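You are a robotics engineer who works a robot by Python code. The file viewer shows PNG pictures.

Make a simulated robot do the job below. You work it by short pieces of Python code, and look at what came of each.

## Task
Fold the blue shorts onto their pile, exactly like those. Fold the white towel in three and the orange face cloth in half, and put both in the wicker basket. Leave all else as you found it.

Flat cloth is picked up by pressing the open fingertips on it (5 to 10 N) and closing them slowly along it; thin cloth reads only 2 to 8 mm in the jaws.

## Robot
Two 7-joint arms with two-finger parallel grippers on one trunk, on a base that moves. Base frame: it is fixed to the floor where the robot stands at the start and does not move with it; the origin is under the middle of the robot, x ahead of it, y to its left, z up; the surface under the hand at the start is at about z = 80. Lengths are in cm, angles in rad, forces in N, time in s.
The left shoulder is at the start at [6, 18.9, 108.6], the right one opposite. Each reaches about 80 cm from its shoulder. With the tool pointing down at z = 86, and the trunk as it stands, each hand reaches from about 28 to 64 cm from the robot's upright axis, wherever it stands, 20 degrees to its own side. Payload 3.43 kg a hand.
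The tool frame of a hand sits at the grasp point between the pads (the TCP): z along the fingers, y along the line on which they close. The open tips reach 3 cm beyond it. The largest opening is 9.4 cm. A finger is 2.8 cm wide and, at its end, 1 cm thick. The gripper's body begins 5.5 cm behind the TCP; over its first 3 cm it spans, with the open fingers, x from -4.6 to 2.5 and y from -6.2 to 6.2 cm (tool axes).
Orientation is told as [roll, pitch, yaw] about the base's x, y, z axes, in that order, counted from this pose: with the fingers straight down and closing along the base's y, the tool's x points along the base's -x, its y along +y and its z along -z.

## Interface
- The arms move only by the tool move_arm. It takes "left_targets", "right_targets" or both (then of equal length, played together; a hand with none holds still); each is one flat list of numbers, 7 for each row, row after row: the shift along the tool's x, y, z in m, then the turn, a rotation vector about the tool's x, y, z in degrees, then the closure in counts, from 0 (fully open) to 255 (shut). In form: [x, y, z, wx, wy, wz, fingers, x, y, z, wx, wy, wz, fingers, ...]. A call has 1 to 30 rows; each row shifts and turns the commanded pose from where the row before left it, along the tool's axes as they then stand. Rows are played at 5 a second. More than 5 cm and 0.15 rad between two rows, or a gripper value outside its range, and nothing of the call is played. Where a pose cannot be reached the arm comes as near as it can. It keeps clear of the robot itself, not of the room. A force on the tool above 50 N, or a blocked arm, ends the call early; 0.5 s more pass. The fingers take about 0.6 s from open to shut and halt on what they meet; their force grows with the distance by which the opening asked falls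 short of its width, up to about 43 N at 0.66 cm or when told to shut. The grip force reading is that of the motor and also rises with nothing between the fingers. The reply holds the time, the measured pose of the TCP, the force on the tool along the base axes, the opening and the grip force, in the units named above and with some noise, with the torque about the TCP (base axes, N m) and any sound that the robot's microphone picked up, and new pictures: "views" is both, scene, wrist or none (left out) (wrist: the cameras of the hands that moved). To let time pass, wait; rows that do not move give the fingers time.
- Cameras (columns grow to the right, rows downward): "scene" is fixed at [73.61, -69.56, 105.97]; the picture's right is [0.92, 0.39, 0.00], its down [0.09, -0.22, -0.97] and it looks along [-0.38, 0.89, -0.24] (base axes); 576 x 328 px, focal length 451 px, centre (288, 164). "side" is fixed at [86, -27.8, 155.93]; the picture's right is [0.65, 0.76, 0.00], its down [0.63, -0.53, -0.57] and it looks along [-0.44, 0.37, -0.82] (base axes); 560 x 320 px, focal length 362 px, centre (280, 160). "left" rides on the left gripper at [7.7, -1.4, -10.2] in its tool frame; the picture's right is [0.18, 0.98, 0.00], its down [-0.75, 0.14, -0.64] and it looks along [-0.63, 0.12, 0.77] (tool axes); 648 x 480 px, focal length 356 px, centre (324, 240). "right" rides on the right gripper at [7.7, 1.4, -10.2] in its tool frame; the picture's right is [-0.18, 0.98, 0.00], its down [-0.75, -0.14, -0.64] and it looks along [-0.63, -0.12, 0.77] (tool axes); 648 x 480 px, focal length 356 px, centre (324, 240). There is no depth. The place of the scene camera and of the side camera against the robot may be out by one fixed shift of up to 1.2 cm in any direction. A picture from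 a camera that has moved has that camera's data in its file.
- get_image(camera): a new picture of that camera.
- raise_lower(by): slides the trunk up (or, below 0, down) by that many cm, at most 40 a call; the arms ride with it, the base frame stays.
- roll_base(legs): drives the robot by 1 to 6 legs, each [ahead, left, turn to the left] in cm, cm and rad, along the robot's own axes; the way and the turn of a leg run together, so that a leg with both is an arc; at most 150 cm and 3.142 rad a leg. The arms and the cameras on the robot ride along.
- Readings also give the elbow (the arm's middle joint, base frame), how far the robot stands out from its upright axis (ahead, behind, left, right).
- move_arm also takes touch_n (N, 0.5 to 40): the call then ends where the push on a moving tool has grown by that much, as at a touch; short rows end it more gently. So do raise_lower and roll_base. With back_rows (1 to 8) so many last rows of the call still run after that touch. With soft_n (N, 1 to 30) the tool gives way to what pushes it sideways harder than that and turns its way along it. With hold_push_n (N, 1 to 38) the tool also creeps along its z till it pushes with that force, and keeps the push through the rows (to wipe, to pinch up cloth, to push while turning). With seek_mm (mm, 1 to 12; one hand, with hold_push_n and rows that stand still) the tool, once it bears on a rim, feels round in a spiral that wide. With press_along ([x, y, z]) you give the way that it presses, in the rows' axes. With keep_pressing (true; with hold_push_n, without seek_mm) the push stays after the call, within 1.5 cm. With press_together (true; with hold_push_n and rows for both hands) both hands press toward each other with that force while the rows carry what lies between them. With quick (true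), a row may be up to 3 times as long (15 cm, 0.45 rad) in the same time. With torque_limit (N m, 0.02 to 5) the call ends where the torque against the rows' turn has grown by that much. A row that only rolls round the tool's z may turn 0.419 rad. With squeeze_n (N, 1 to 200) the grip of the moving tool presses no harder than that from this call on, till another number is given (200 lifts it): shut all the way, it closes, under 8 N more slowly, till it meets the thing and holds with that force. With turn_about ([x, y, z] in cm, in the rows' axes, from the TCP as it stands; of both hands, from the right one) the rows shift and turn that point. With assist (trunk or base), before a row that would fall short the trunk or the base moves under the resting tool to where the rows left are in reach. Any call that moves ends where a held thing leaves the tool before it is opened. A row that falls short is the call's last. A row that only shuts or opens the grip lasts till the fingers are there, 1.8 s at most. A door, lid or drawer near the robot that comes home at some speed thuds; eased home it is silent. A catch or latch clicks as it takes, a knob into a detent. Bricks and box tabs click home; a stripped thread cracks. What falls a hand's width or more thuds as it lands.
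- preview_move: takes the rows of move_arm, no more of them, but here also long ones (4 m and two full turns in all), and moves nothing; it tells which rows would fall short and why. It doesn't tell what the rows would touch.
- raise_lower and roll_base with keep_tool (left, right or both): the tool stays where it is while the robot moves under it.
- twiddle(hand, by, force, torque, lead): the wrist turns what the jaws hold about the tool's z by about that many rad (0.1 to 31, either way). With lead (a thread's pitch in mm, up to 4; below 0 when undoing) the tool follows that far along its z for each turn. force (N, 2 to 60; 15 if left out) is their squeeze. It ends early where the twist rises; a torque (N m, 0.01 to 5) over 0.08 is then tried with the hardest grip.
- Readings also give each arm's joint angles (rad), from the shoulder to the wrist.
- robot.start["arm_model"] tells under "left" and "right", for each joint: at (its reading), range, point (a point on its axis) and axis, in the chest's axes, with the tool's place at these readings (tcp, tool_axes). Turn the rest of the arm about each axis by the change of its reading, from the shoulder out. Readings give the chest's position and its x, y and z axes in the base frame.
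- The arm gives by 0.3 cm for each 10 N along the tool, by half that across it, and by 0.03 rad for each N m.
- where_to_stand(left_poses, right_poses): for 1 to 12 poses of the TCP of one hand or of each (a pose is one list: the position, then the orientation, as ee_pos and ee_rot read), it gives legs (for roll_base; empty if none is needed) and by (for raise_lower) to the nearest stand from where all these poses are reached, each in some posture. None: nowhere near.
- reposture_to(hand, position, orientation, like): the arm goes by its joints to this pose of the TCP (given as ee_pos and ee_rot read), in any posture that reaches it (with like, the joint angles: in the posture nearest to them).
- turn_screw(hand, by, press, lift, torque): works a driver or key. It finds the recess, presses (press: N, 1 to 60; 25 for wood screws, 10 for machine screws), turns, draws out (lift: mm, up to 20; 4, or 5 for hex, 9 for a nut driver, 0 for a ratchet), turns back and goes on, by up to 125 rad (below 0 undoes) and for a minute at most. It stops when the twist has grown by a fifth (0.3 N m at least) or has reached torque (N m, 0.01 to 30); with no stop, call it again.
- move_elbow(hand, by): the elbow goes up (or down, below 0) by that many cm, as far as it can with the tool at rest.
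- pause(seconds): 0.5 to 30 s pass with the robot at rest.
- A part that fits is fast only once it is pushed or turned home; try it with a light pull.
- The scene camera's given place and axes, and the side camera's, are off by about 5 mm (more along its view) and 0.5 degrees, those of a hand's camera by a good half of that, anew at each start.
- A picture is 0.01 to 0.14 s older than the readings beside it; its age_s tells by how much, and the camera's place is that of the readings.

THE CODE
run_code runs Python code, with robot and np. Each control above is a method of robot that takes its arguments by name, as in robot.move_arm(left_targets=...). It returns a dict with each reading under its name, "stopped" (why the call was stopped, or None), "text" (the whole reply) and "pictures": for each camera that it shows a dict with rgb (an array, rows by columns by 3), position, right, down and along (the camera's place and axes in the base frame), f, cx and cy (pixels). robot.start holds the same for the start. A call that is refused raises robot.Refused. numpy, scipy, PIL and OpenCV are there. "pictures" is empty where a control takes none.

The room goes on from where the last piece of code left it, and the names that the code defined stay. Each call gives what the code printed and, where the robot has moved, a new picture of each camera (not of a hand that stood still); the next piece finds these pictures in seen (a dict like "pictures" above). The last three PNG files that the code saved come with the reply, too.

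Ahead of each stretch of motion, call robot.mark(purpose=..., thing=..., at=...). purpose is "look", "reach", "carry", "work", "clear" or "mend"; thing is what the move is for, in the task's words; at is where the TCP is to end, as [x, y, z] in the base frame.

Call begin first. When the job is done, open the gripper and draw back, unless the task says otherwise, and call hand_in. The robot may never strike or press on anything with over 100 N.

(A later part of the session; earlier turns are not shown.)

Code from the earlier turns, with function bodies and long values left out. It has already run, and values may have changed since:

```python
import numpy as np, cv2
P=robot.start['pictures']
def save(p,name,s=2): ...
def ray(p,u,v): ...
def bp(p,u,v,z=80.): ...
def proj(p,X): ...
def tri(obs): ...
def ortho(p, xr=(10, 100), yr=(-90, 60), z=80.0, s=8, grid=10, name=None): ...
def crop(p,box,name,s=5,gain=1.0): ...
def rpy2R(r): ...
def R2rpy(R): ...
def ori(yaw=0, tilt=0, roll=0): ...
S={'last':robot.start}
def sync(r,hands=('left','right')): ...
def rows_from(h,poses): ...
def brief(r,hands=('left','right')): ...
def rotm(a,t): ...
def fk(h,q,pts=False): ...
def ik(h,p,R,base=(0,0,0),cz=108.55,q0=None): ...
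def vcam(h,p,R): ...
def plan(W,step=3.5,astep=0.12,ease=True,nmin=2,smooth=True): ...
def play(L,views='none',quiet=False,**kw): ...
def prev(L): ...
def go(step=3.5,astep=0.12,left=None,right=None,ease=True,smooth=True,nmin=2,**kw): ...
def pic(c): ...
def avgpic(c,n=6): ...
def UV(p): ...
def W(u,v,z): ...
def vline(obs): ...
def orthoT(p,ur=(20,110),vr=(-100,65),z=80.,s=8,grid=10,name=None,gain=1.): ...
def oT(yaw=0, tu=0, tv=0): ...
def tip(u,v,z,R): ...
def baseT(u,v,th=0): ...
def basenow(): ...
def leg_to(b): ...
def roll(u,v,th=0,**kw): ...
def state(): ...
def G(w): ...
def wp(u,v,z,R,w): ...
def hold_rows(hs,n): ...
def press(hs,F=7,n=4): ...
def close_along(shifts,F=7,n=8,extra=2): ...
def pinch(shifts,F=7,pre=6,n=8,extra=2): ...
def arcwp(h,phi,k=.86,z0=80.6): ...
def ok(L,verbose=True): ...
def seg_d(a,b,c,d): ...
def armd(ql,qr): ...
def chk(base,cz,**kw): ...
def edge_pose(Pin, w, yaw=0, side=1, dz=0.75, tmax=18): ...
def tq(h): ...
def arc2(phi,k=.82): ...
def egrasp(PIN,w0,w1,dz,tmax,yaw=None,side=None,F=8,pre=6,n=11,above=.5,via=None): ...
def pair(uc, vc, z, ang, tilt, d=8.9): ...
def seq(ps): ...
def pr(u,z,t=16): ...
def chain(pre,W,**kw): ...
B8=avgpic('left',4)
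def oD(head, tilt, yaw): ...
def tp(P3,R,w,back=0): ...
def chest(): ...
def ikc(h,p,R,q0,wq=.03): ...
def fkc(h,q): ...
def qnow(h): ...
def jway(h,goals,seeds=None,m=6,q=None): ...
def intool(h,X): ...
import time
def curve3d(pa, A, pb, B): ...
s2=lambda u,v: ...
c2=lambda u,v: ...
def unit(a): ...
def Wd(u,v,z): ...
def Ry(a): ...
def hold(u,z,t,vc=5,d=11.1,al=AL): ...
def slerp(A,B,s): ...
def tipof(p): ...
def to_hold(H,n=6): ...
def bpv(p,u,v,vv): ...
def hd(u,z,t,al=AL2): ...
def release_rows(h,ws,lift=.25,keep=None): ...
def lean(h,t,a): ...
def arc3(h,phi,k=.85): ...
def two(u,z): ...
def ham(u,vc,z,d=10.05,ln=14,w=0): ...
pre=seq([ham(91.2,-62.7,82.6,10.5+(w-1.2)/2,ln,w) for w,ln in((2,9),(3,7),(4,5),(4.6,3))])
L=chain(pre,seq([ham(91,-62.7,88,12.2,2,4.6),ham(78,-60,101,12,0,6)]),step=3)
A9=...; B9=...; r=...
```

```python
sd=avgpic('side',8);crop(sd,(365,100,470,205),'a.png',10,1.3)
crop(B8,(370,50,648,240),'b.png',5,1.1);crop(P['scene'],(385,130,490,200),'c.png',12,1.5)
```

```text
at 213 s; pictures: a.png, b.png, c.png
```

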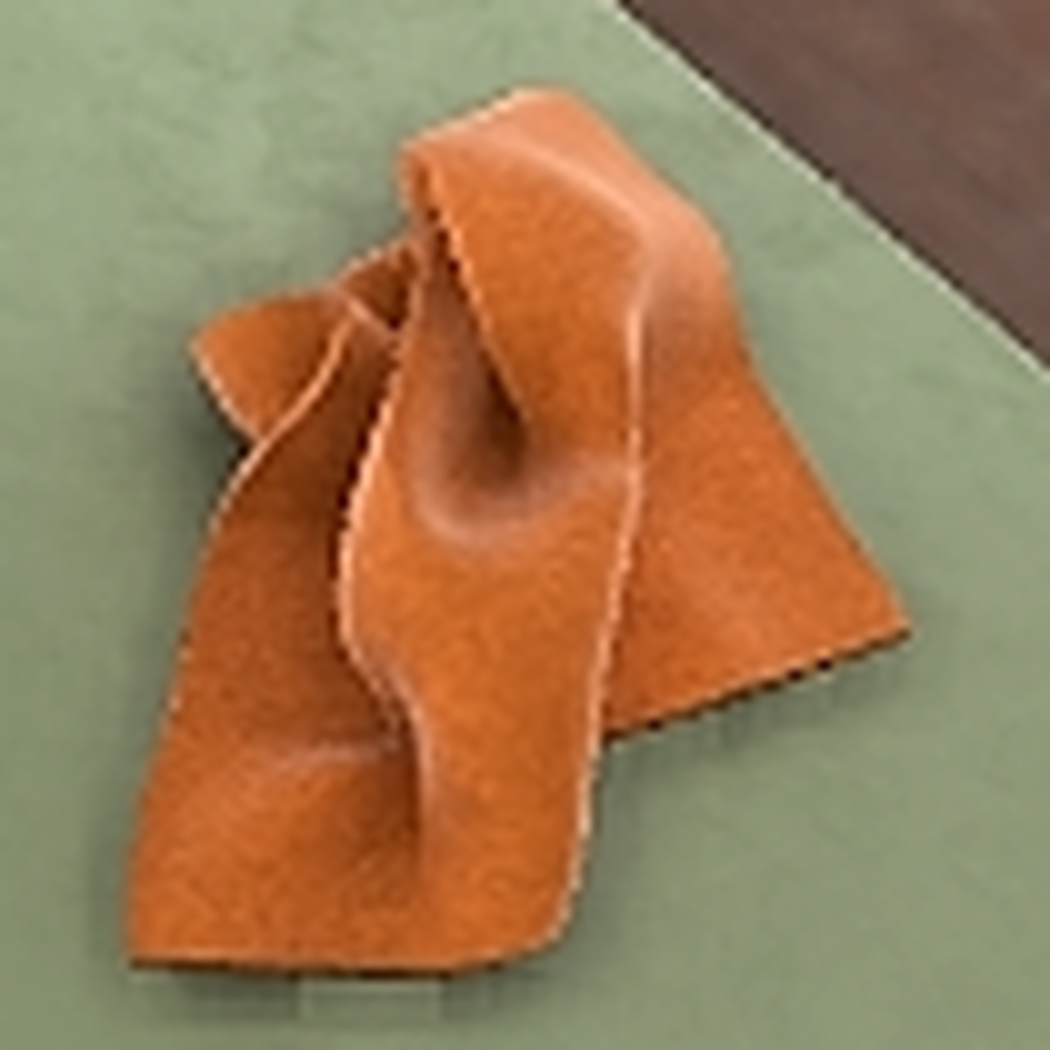

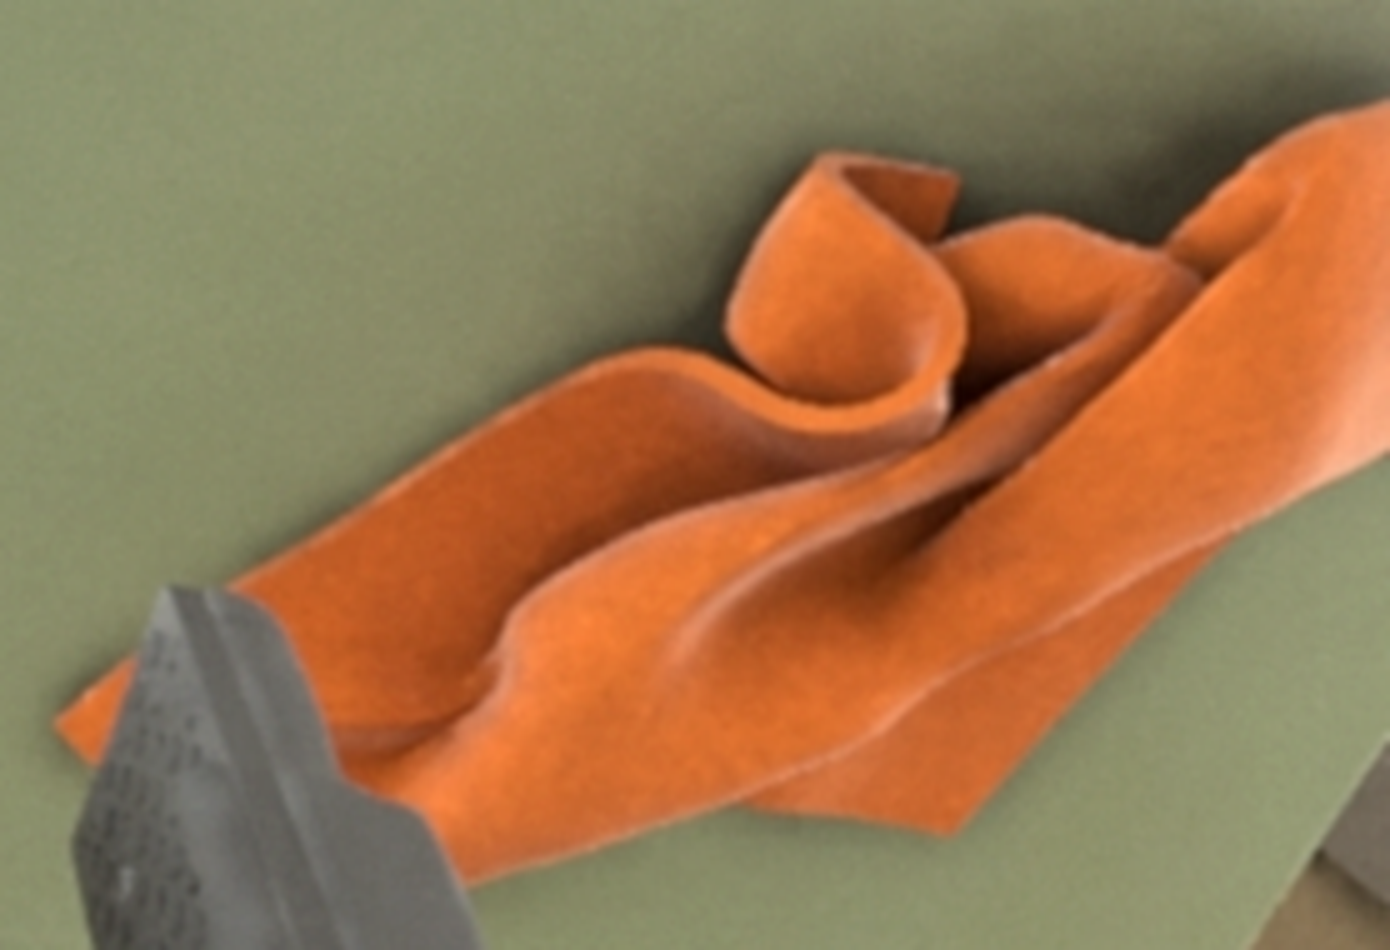

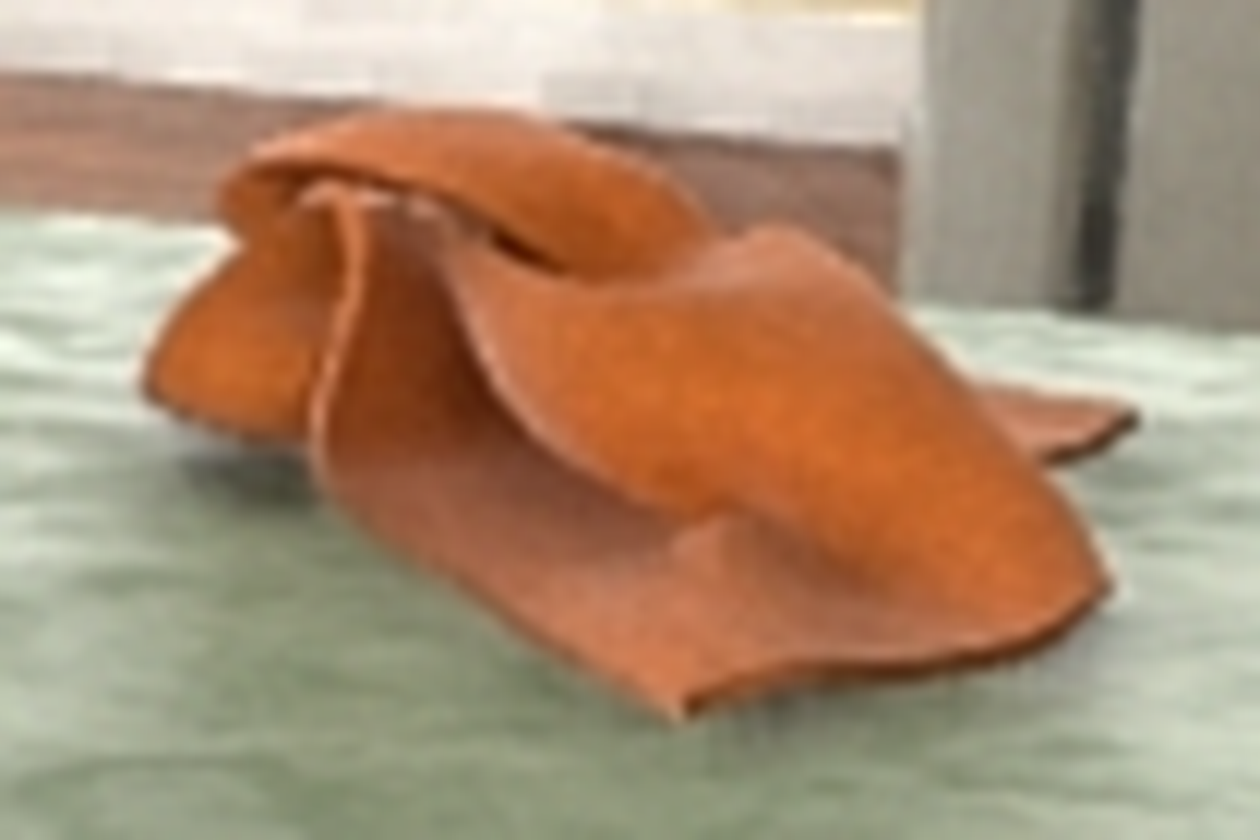

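```python
print('pillar foot',UV(bp(sd,264,95,0)),UV(bp(sd,281,88,0)))
X1,e=tri([(sd,365+13.0,100+96.5),(P['scene'],385+683/12,130+715/12)]);print(UV(X1),e)
X2,e=tri([(sd,365+91.0,100+63),(P['scene'],385+1138/12,130+418/12)]);print(UV(X2),e)
print(UV(bp(B8,370+55/5,50+722/5,80.4)),UV(bp(B8,370+955/5,50+835/5,80.8)))
robot.mark(purpose='reach',thing='orange face cloth',at=W(66,28,83).tolist())
r=roll(19,16);state()
PIN={'left':W(66.2,47.3,80.6),'right':W(65.4,30.5,80.4)};YW={'left':-58,'right':0};SD={'left':1,'right':-1}
L=plan({h:[edge_pose(PIN[h]+[0,0,9],5.3,YW[h],SD[h],.35,10)] for h in PIN},step=3.8,astep=.13)
if ok(L):
    r=play(L,quiet=True);state();brief(r)
    A9=avgpic('right',3);B9=avgpic('left',3)
    orthoT(A9,vr=(20,45),ur=(55,80),z=80.4,s=28,name='b.png',gain=1.3,grid=5);orthoT(B9,vr=(35,60),ur=(55,80),z=80.7,s=28,name='c.png',gain=1.,grid=5)
```

```text
pillar foot [-49.2  59.9   0. ] [-48.9  71.8   0. ]
[65.6 26.9 80.4] [[0.1, 0.1], [-0.2, -0.1]]
[68.8 49.7 80.8] [[0.2, 0.2], [-0.4, -0.1]]
[66.4 26.  80.4] [69.7 49.  80.8]
base uv [18.6 16.5  0. ] -0.0 stopped None t 216.8
left tcp [ 63.9  22.2 104. ] tip [ 63.9  22.3 101. ] w 6.04 F [0.0, -0.4, -0.1] gf 0.0
right tcp [ 63.6  -1.8 104. ] tip [ 63.7  -1.8 101. ] w 6.08 F [-0.7, -0.2, 0.0] gf 0.0
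chest [21.33, 13.55, 121.09]
10 rows: every row is in reach
left tcp [68.6 48.9 92.4] tip [68.4 48.8 89.4] w 5.43 F [0.2, -0.2, -0.2] gf 0.1
right tcp [65.4 27.8 92.3] tip [65.4 28.  89.3] w 5.47 F [-0.4, -0.2, -0.2] gf 0.1
chest [21.39, 13.88, 121.09]
t 220.0 stopped None
  left [74.79, 38.78, 92.44] [-3.5, -0.1, -66.3] F [0.2, -0.2, -0.2] w 5.43 gf 0.1 q [0.305, 0.785, 0.557, 1.152, 0.026, 0.705, -1.34]
  right [68.63, 18.3, 92.26] [3.2, -0.1, -8.3] F [-0.4, -0.2, -0.2] w 5.47 gf 0.1 q [-0.621, 0.871, 0.548, 0.972, 0.066, 0.714, 0.576]
at 220 s; pictures: scene, right, left, side, b.png, c.png
```

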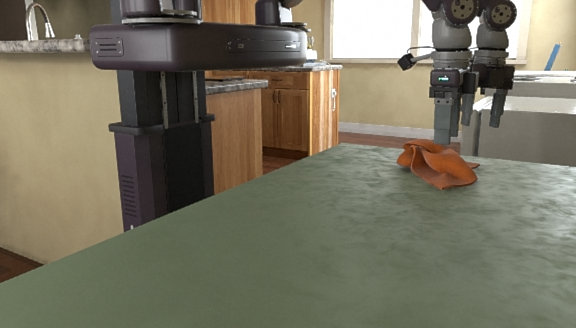

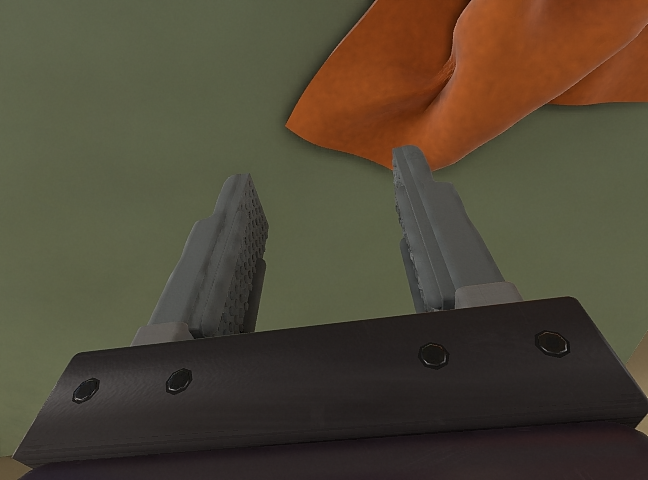

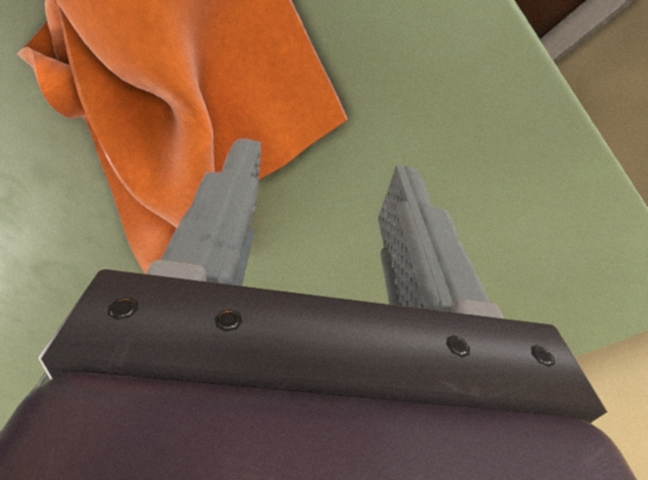

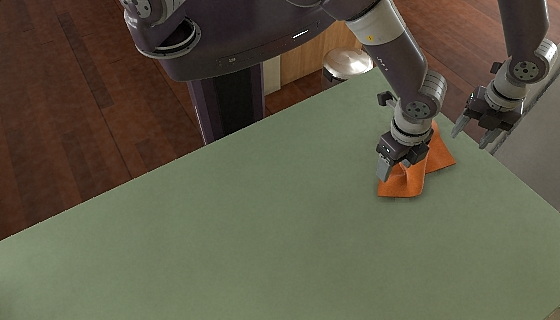

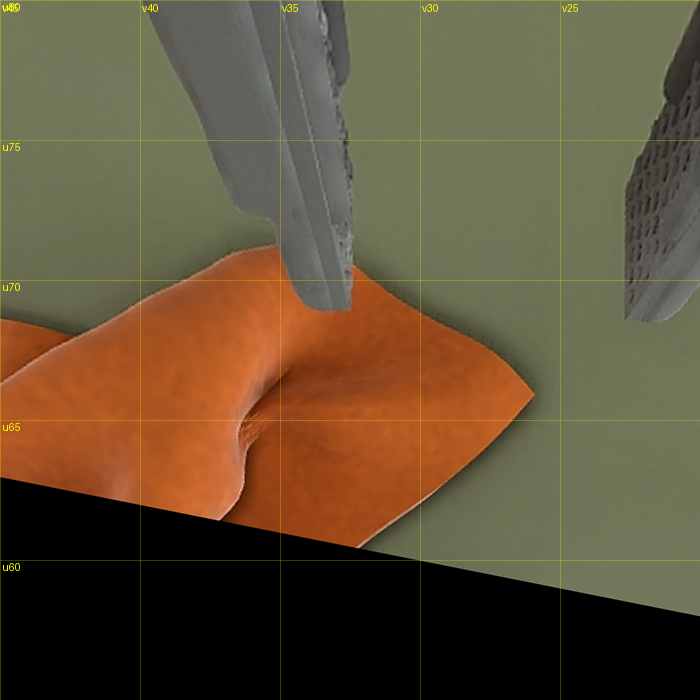

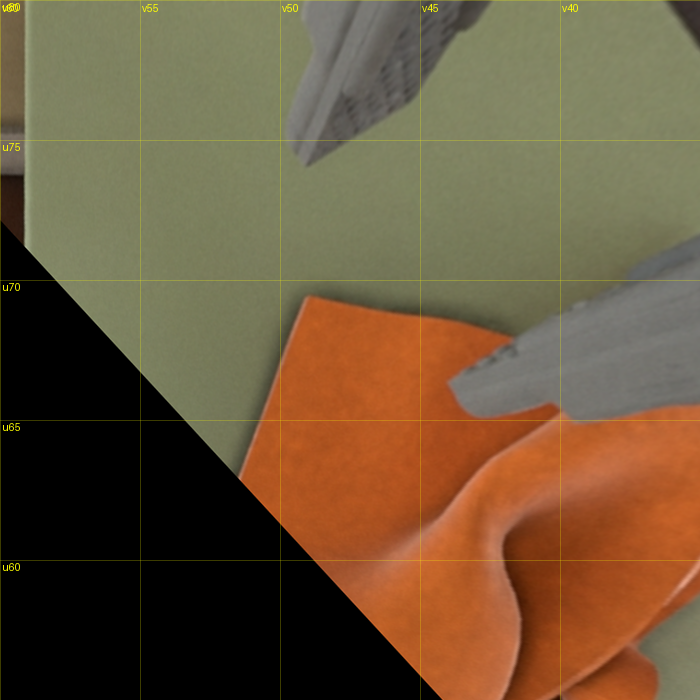

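```python
sync(S['last'])
PIN={'left':W(65.75,46.7,80.65),'right':W(65.7,30.3,80.4)}
r=egrasp(PIN,5.3,.7,.38,10,YW,SD,F=7,pre=7,n=10,above=.5)
```

```text
5 rows: every row is in reach
20 rows: every row is in reach
left tcp [66.6 47.2 83.4] tip [66.1 46.9 80.4] w 0.68 F [1.9, 1.0, 6.7] gf 5.8
right tcp [65.7 29.5 83.2] tip [65.7 30.  80.3] w 0.53 F [-0.6, -1.4, 6.9] gf 4.5
chest [21.32, 13.84, 121.07]
None 230.3
at 230 s; pictures: scene, right, left, side
```

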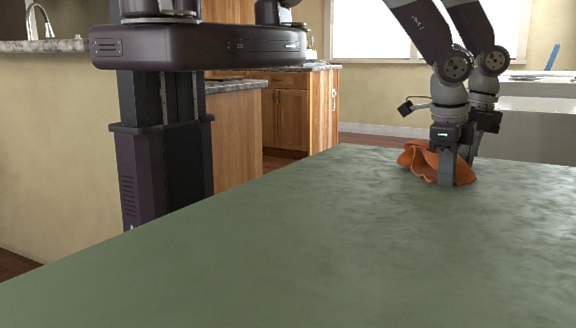

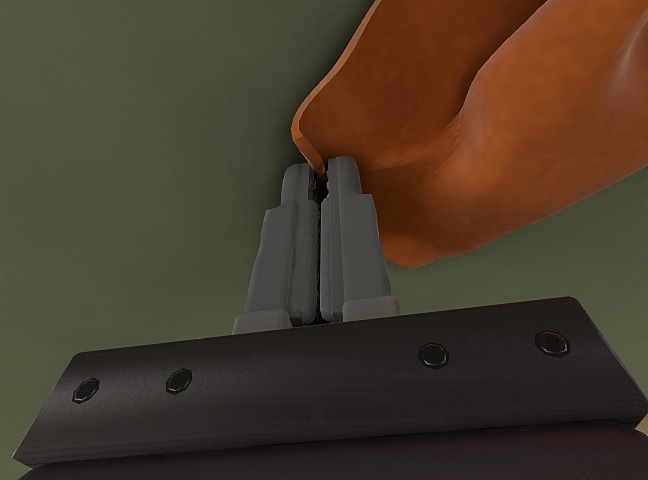

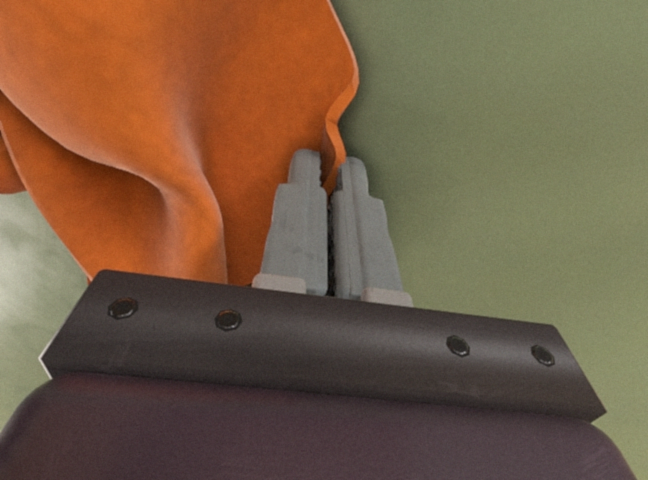

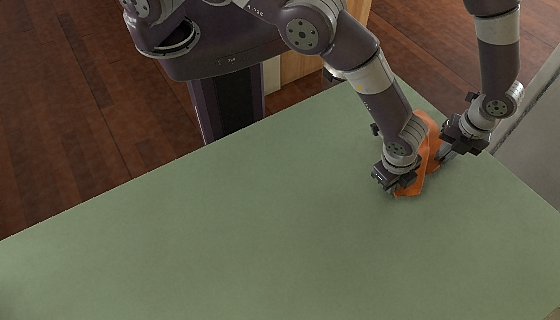

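```python
sync(S['last'])
def fc(u,vc,z,d,t=0,yw=42,w=0): return {'left':wp(u,vc+d,z,oT(-yw,t),w),'right':wp(u,vc-d,z,oT(yw,t),w)}
a={'left':wp(66,45,90,oT(-52),0),'right':wp(65.7,27.5,90,oT(14),0)}
for z,t in((109,8),(109,15),(104,5)):
    L=plan(seq([a,fc(66,29,min(z,103),9.1,t*.6,36),fc(66,15,z,9.5,t)]),step=3)
    if ok(L): break
print(z,t)
robot.mark(purpose='work',thing='orange face cloth',at=L['right'][-1][0].tolist())
r=play(L,quiet=True);state();print(r['stopped'])
time.sleep(1.5);sc=pic('scene');sd=pic('side');crop(sc,(330,0,560,230),'a.png',4,1.4);crop(sd,(220,40,460,300),'b.png',4,1.2)
```

```text
16 rows: every row is in reach
109 8
left tcp [ 65.7  24.4 111.6] tip [ 66.1  24.3 108.6] w 0.34 F [0.0, -0.5, -0.5] gf 42.9
right tcp [ 65.4   5.5 111.8] tip [ 65.9   5.5 108.8] w 0.27 F [-0.4, -0.4, -0.3] gf 43.0
chest [21.32, 13.73, 121.08]
None
at 236 s; pictures: scene, right, left, side, a.png, b.png
```

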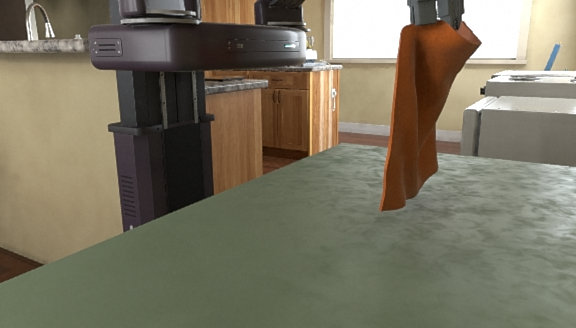

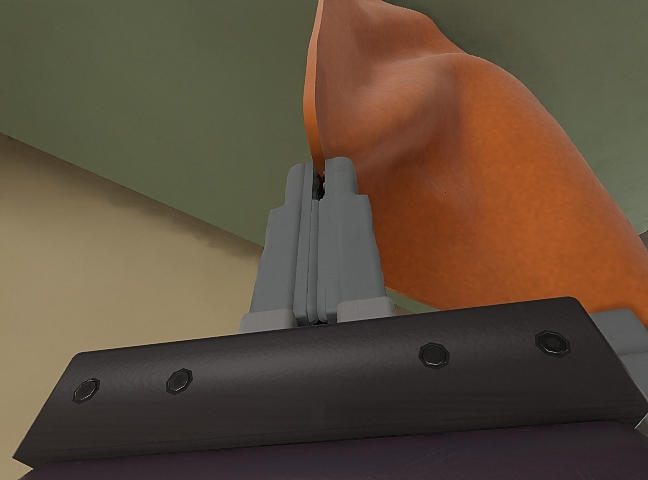

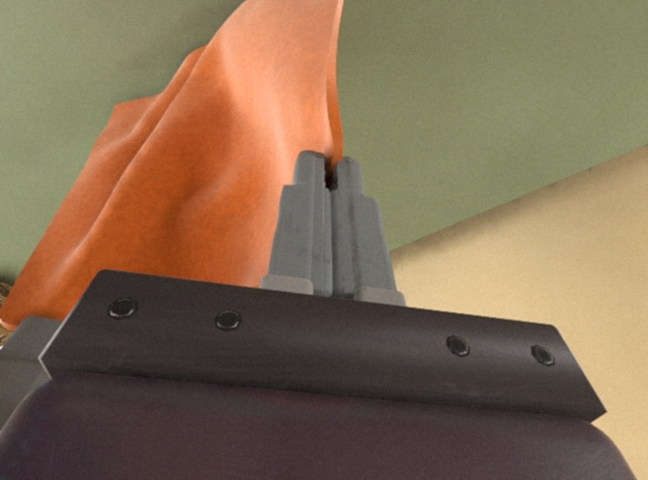

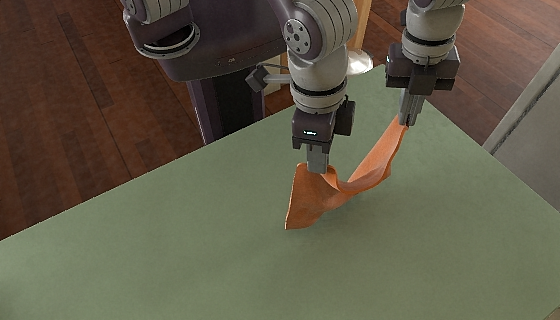

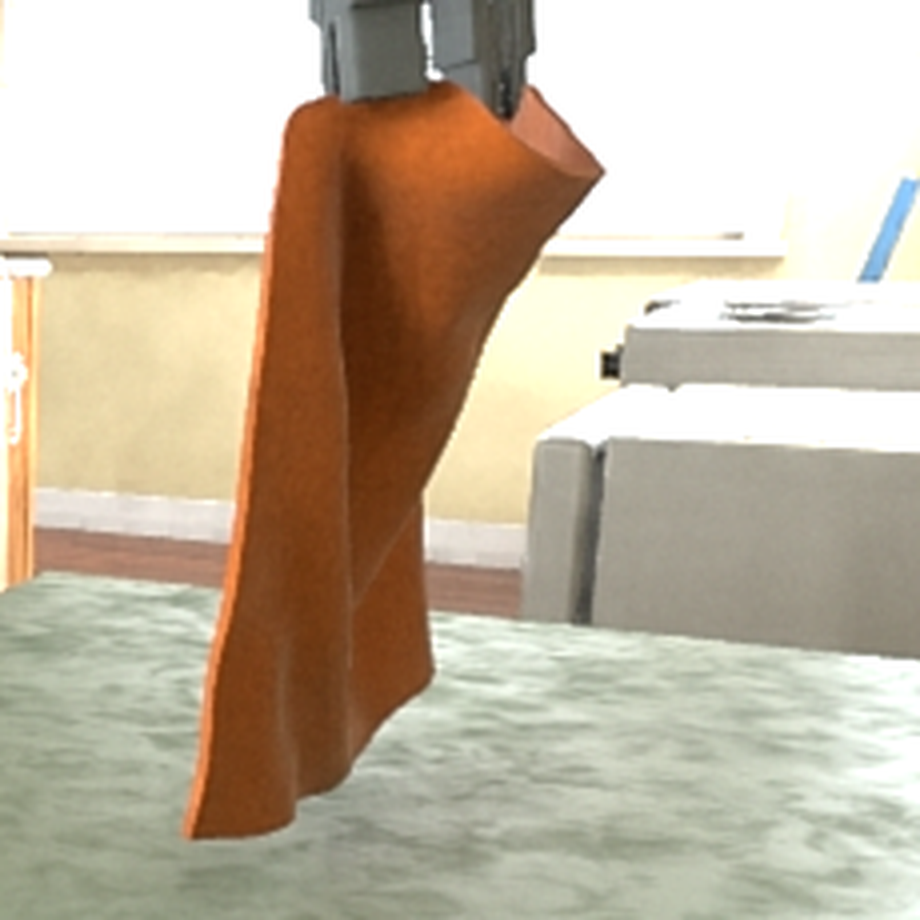

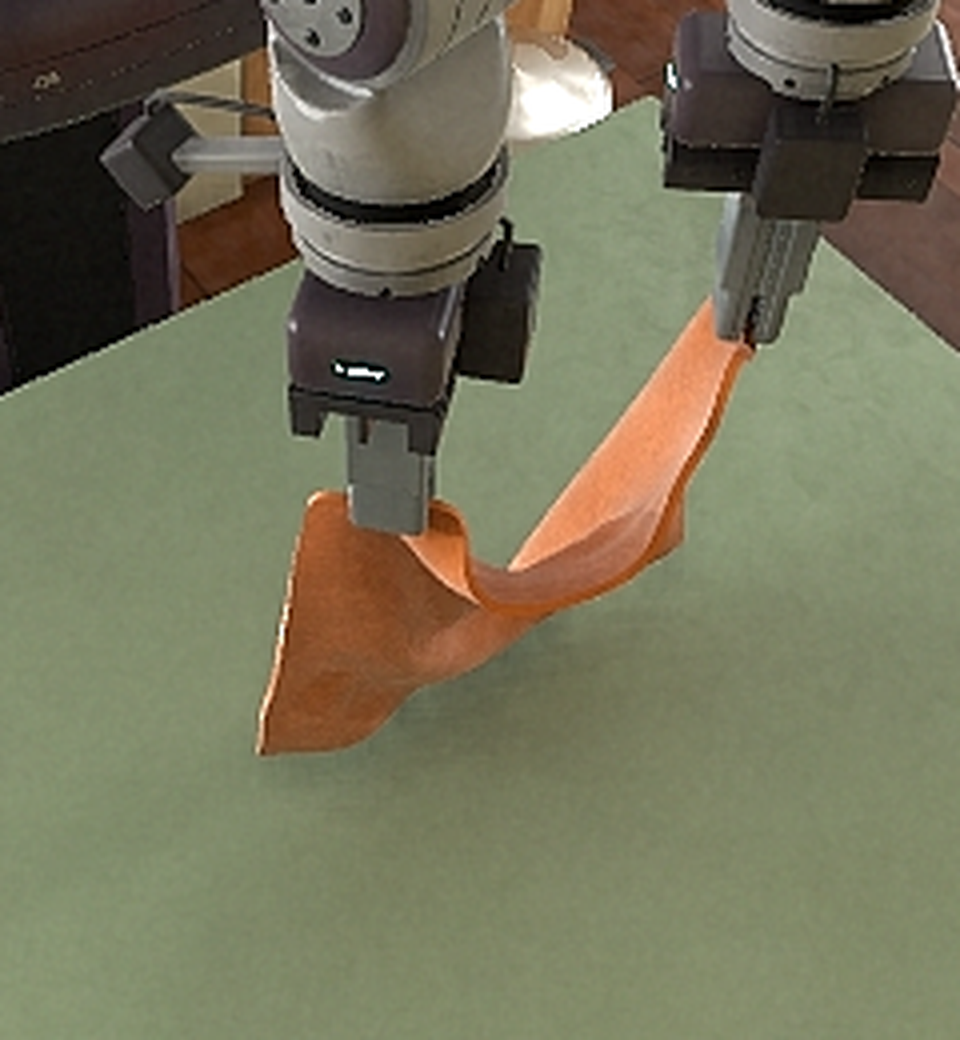

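```python
X3,e=tri([(sc,330+190/4,838/4),(sd,220+260/4,40+753/4)]);print('P3',UV(X3),e)
X4,e=tri([(sc,330+433/4,680/4),(sd,220+682/4,40+540/4)]);print('P4',UV(X4),e,np.linalg.norm(X3-X4))
s4=lambda u,v:(220+u/4,40+v/4);c4=lambda u,v:(330+u/4,v/4)
print(curve3d(sd,[s4(455,512),s4(467,560),s4(490,600),s4(540,608),s4(600,590)],sc,[c4(440,80),c4(500,120),c4(560,165),c4(603,173)]))
print(curve3d(sd,[s4(650,550),s4(690,480),s4(720,410),s4(745,360)],sc,[c4(603,173),c4(570,130),c4(530,88)]))
```

```text
P3 [61.5  3.1 83. ] [[0.8, 0.3], [-0.4, -0.4]]
P4 [63.5 31.9 82.9] [[-0.4, -0.1], [0.2, 0.2]] 28.93046017368007
[([67.4, 7.9, 110.0], 0.0), ([68.9, 7.4, 109.0], 0.0), ([70.4, 7.6, 108.0], 0.0), ([71.4, 9.4, 107.2], 0.1), ([72.0, 11.9, 107.1], 0.0)]
[([71.6, 14.8, 107.2], 0.0), ([70.3, 17.7, 108.3], 0.1), ([68.9, 20.2, 109.5], 0.0), ([67.8, 22.3, 110.2], 0.2)]
at 236 s; pictures: none, as the robot has not moved
```

```python
sync(S['last']);VC=14
lay=[fc(70.5,VC,107.8,11.6,22,45),fc(68,VC,105.2,11.7,22,45),fc(61,VC,103.8,11.7,20,45),fc(54,VC,97,11.7,14,45),fc(46.5,VC,89.3,11.7,3,45)]
ok(plan(seq(lay+[fc(54,VC,88,11.8,0,45),fc(62.5,VC,81.5,11.9,-5,45)]),step=2.6))
L=plan(seq(lay),step=2.0)
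if ok(L):
    r=play(L,quiet=True);state();brief(r)
    sd=avgpic('side',2);sc=avgpic('scene',2)
    orthoT(sd,vr=(-10,40),ur=(35,75),z=80.35,s=20,name='a.png',gain=1.2,grid=5);crop(sc,(200,80,480,260),'b.png',4,1.4)
```

```text
23 rows: every row is in reach
20 rows: every row is in reach
left tcp [46.4 26.  92.4] tip [46.5 26.  89.4] w 0.3 F [0.3, -0.5, -0.4] gf 43.2
right tcp [46.4  2.4 92.3] tip [46.5  2.4 89.3] w 0.27 F [-0.1, 0.1, 0.4] gf 43.4
chest [21.21, 13.74, 121.42]
t 241.9 stopped None
  left [49.56, 19.17, 92.38] [2.5, -1.9, -53.4] F [0.3, -0.5, -0.4] w 0.3 gf 43.2 q [-0.447, 0.01, 1.213, 1.82, -0.536, 0.059, 0.192]
  right [46.23, -4.17, 92.3] [-2.2, -2.1, 36.6] F [-0.1, 0.1, 0.4] w 0.27 gf 43.4 q [-0.23, -0.066, 1.285, 1.84, -0.424, 0.035, -0.126]
at 242 s; pictures: scene, right, left, side, a.png, b.png
```

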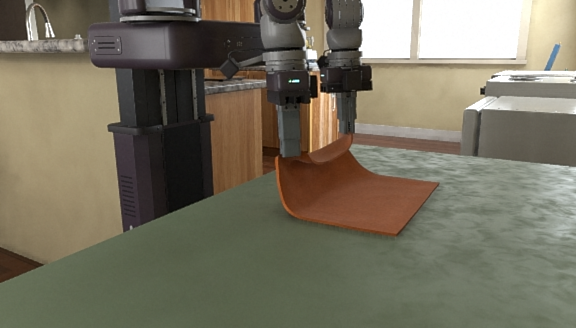

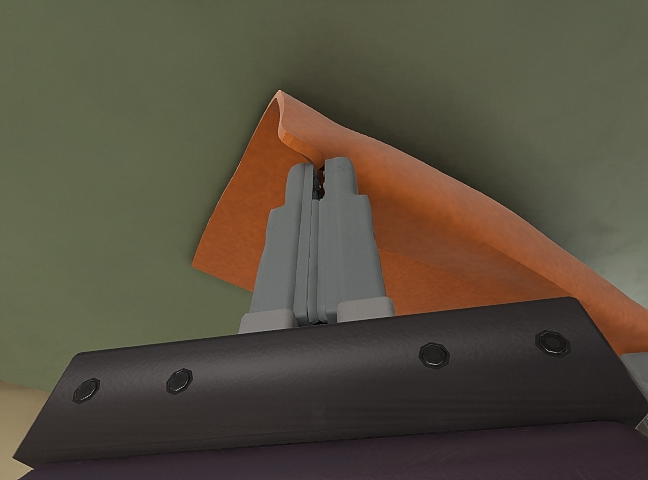

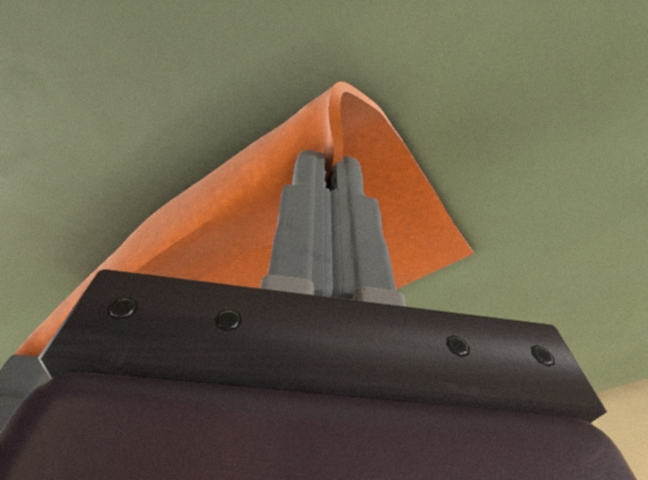

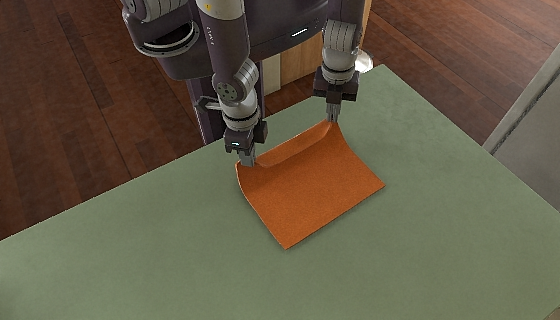

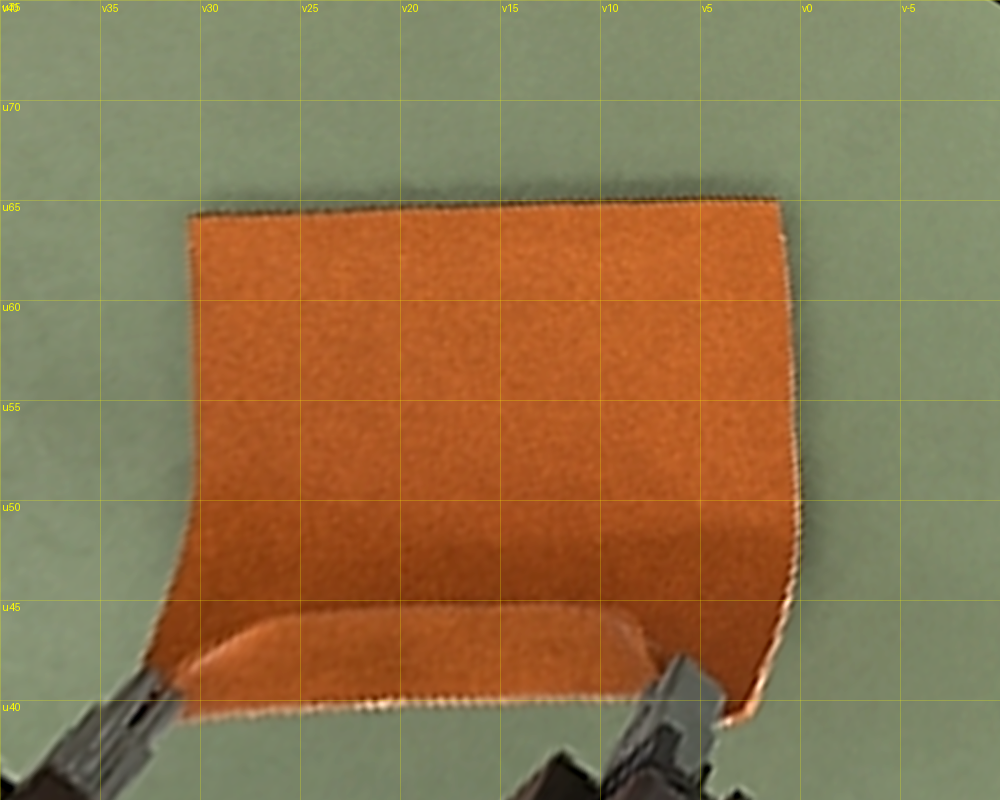

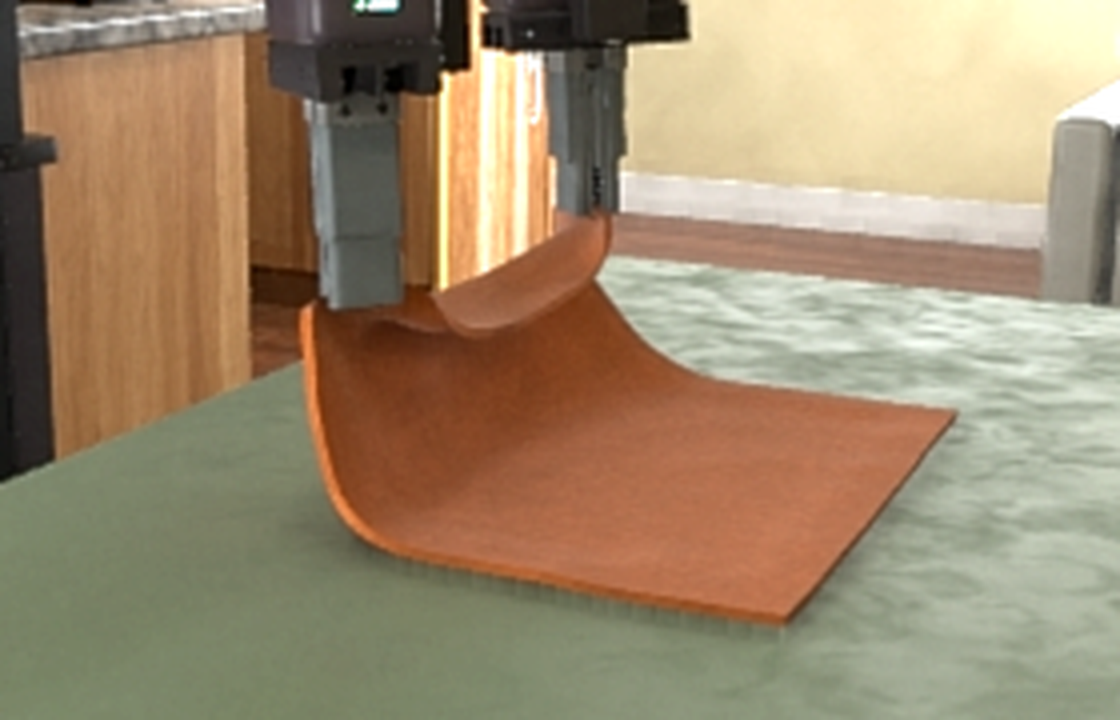

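```python
sync(S['last'])
def fc2(du,z,t=0,w=0,out=0): return {'left':wp(61.9+du,26.9+out,z+.15,oT(-43,t),w),'right':wp(62.5+du,3.0-out,z,oT(47,t),w)}
L=plan(seq([fc2(-9,89.6),fc2(-3,87.3),fc2(0.2,84)]),step=1.9)
robot.mark(purpose='work',thing='orange face cloth',at=fc2(0,81.2)['right'][0].tolist())
if ok(L):
    r=play(L,quiet=True);state()
    sd=avgpic('side',2);sc=avgpic('scene',2)
    orthoT(sd,vr=(-10,40),ur=(35,75),z=80.6,s=20,name='a.png',gain=1.2,grid=5);crop(sc,(260,120,480,260),'b.png',5,1.4)
```

```text
12 rows: every row is in reach
left tcp [62.1 26.9 87.1] tip [62.1 26.9 84.1] w 0.3 F [0.0, -0.5, -0.2] gf 43.1
right tcp [62.7  3.1 87. ] tip [62.7  3.1 84. ] w 0.27 F [-0.7, -0.5, 0.3] gf 42.8
chest [21.4, 13.72, 121.42]
at 245 s; pictures: scene, right, left, side, a.png, b.png
```

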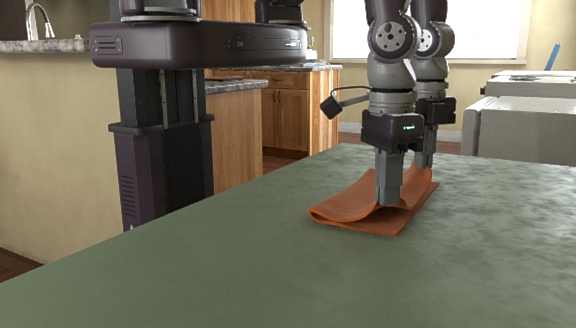

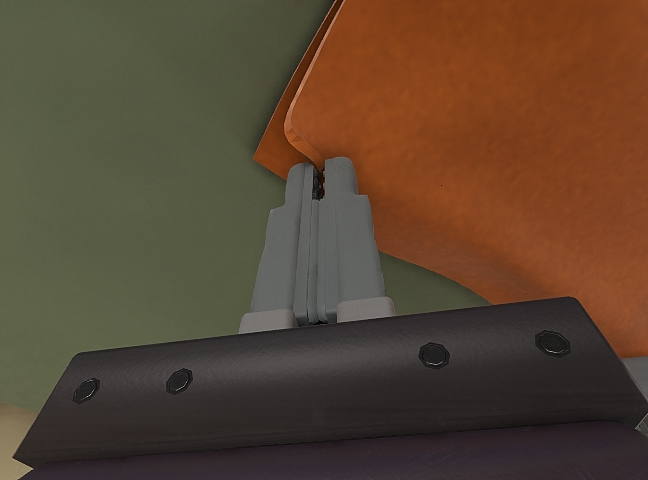

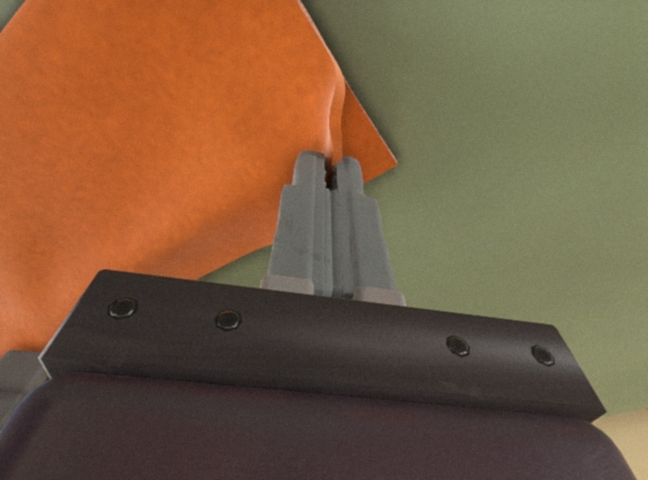

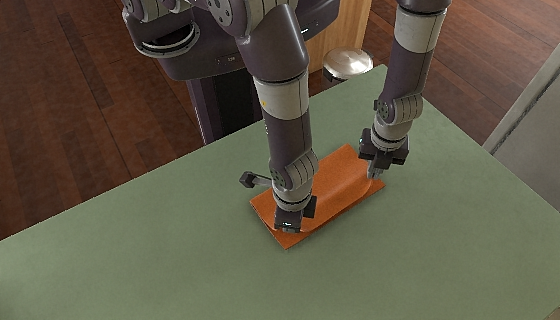

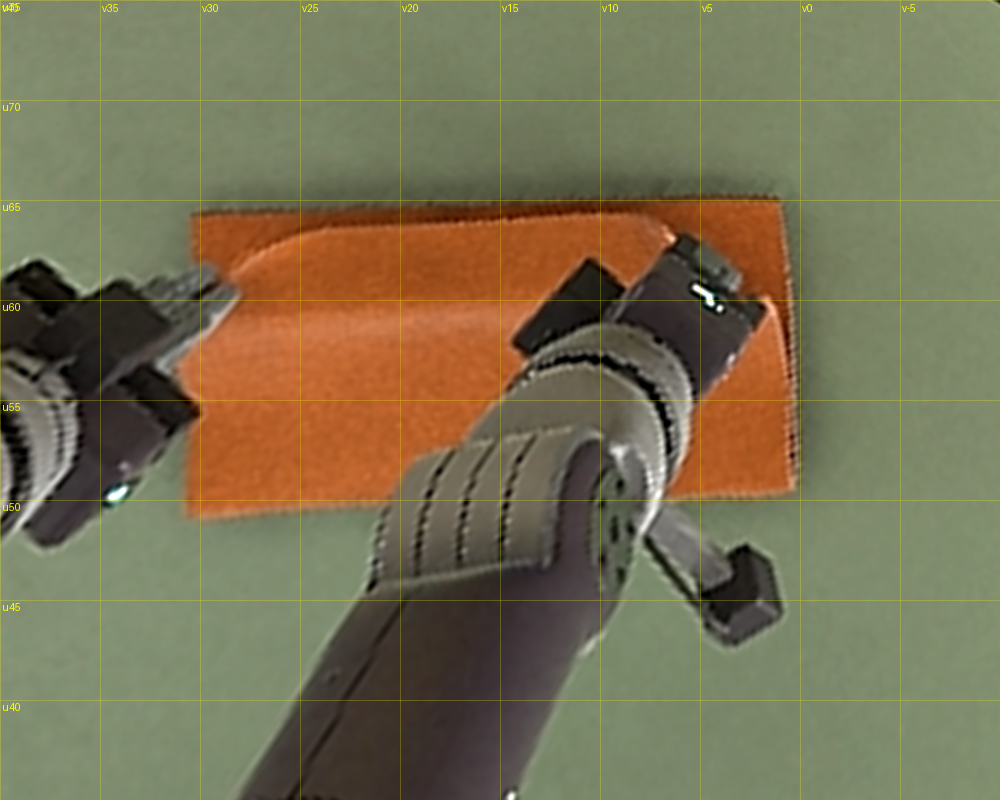

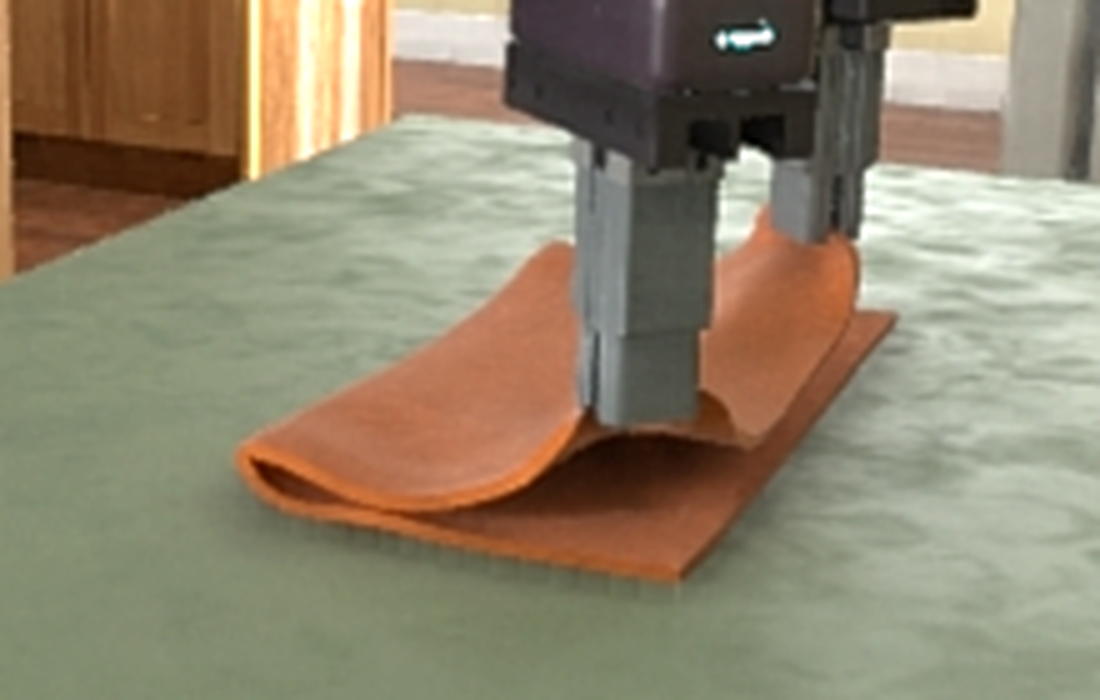

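```python
sync(S['last'])
L=plan(seq([fc2(-.1,80.75)]),step=1.4)
if ok(L): r=play(L,quiet=True);state()
PINr={'left':W(61.7,26.8,80.9),'right':W(62.3,3.1,80.75)};YWr={'left':-43,'right':47}
pre={h:[edge_pose(PINr[h],w,YWr[h],SD[h],0) for w in(1.2,2.1,3,3.9,4.8,5.3)] for h in PINr}
PIN={'left':W(57.5,25.5,80.9),'right':W(57.9,4.4,80.7)};YW={'left':1.7,'right':1.7}
W2={h:[(pre[h][-1][0]+[0,0,4],pre[h][-1][1],G(5.3)),edge_pose(PIN[h]+[0,0,6],5.7,YW[h],SD[h],.65,14)] for h in PIN}
L=chain(pre,W2,step=2.4,astep=.13)
robot.mark(purpose='clear',thing='orange face cloth',at=L['right'][-1][0].tolist())
if ok(L):
    r=play(L,quiet=True);state()
    sd=avgpic('side',2);sc=avgpic('scene',2);A9=avgpic('right',2);B9=avgpic('left',2)
    crop(sc,(260,120,480,260),'a.png',5,1.4)
    orthoT(A9,vr=(-7,18),ur=(45,70),z=80.7,s=24,name='b.png',gain=1.2,grid=5);orthoT(B9,vr=(12,37),ur=(45,70),z=80.7,s=24,name='c.png',gain=1.,grid=5)
```

```text
4 rows: every row is in reach
left tcp [61.8 26.9 84. ] tip [61.8 26.9 81. ] w 0.3 F [0.9, -1.0, 3.6] gf 43.1
right tcp [62.4  3.1 83.9] tip [62.4  3.1 80.9] w 0.27 F [0.1, -0.6, 3.7] gf 43.0
chest [21.33, 13.72, 121.45]
16 rows: every row is in reach
left tcp [57.5 28.6 89.6] tip [57.4 28.3 86.6] w 5.55 F [0.5, -0.1, -0.5] gf 0.2
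right tcp [58.1  1.2 89.3] tip [58.1  1.5 86.3] w 5.62 F [-0.2, -0.1, -0.1] gf 0.1
chest [21.34, 13.73, 121.43]
at 250 s; pictures: scene, right, left, side, a.png, b.png, c.png
```

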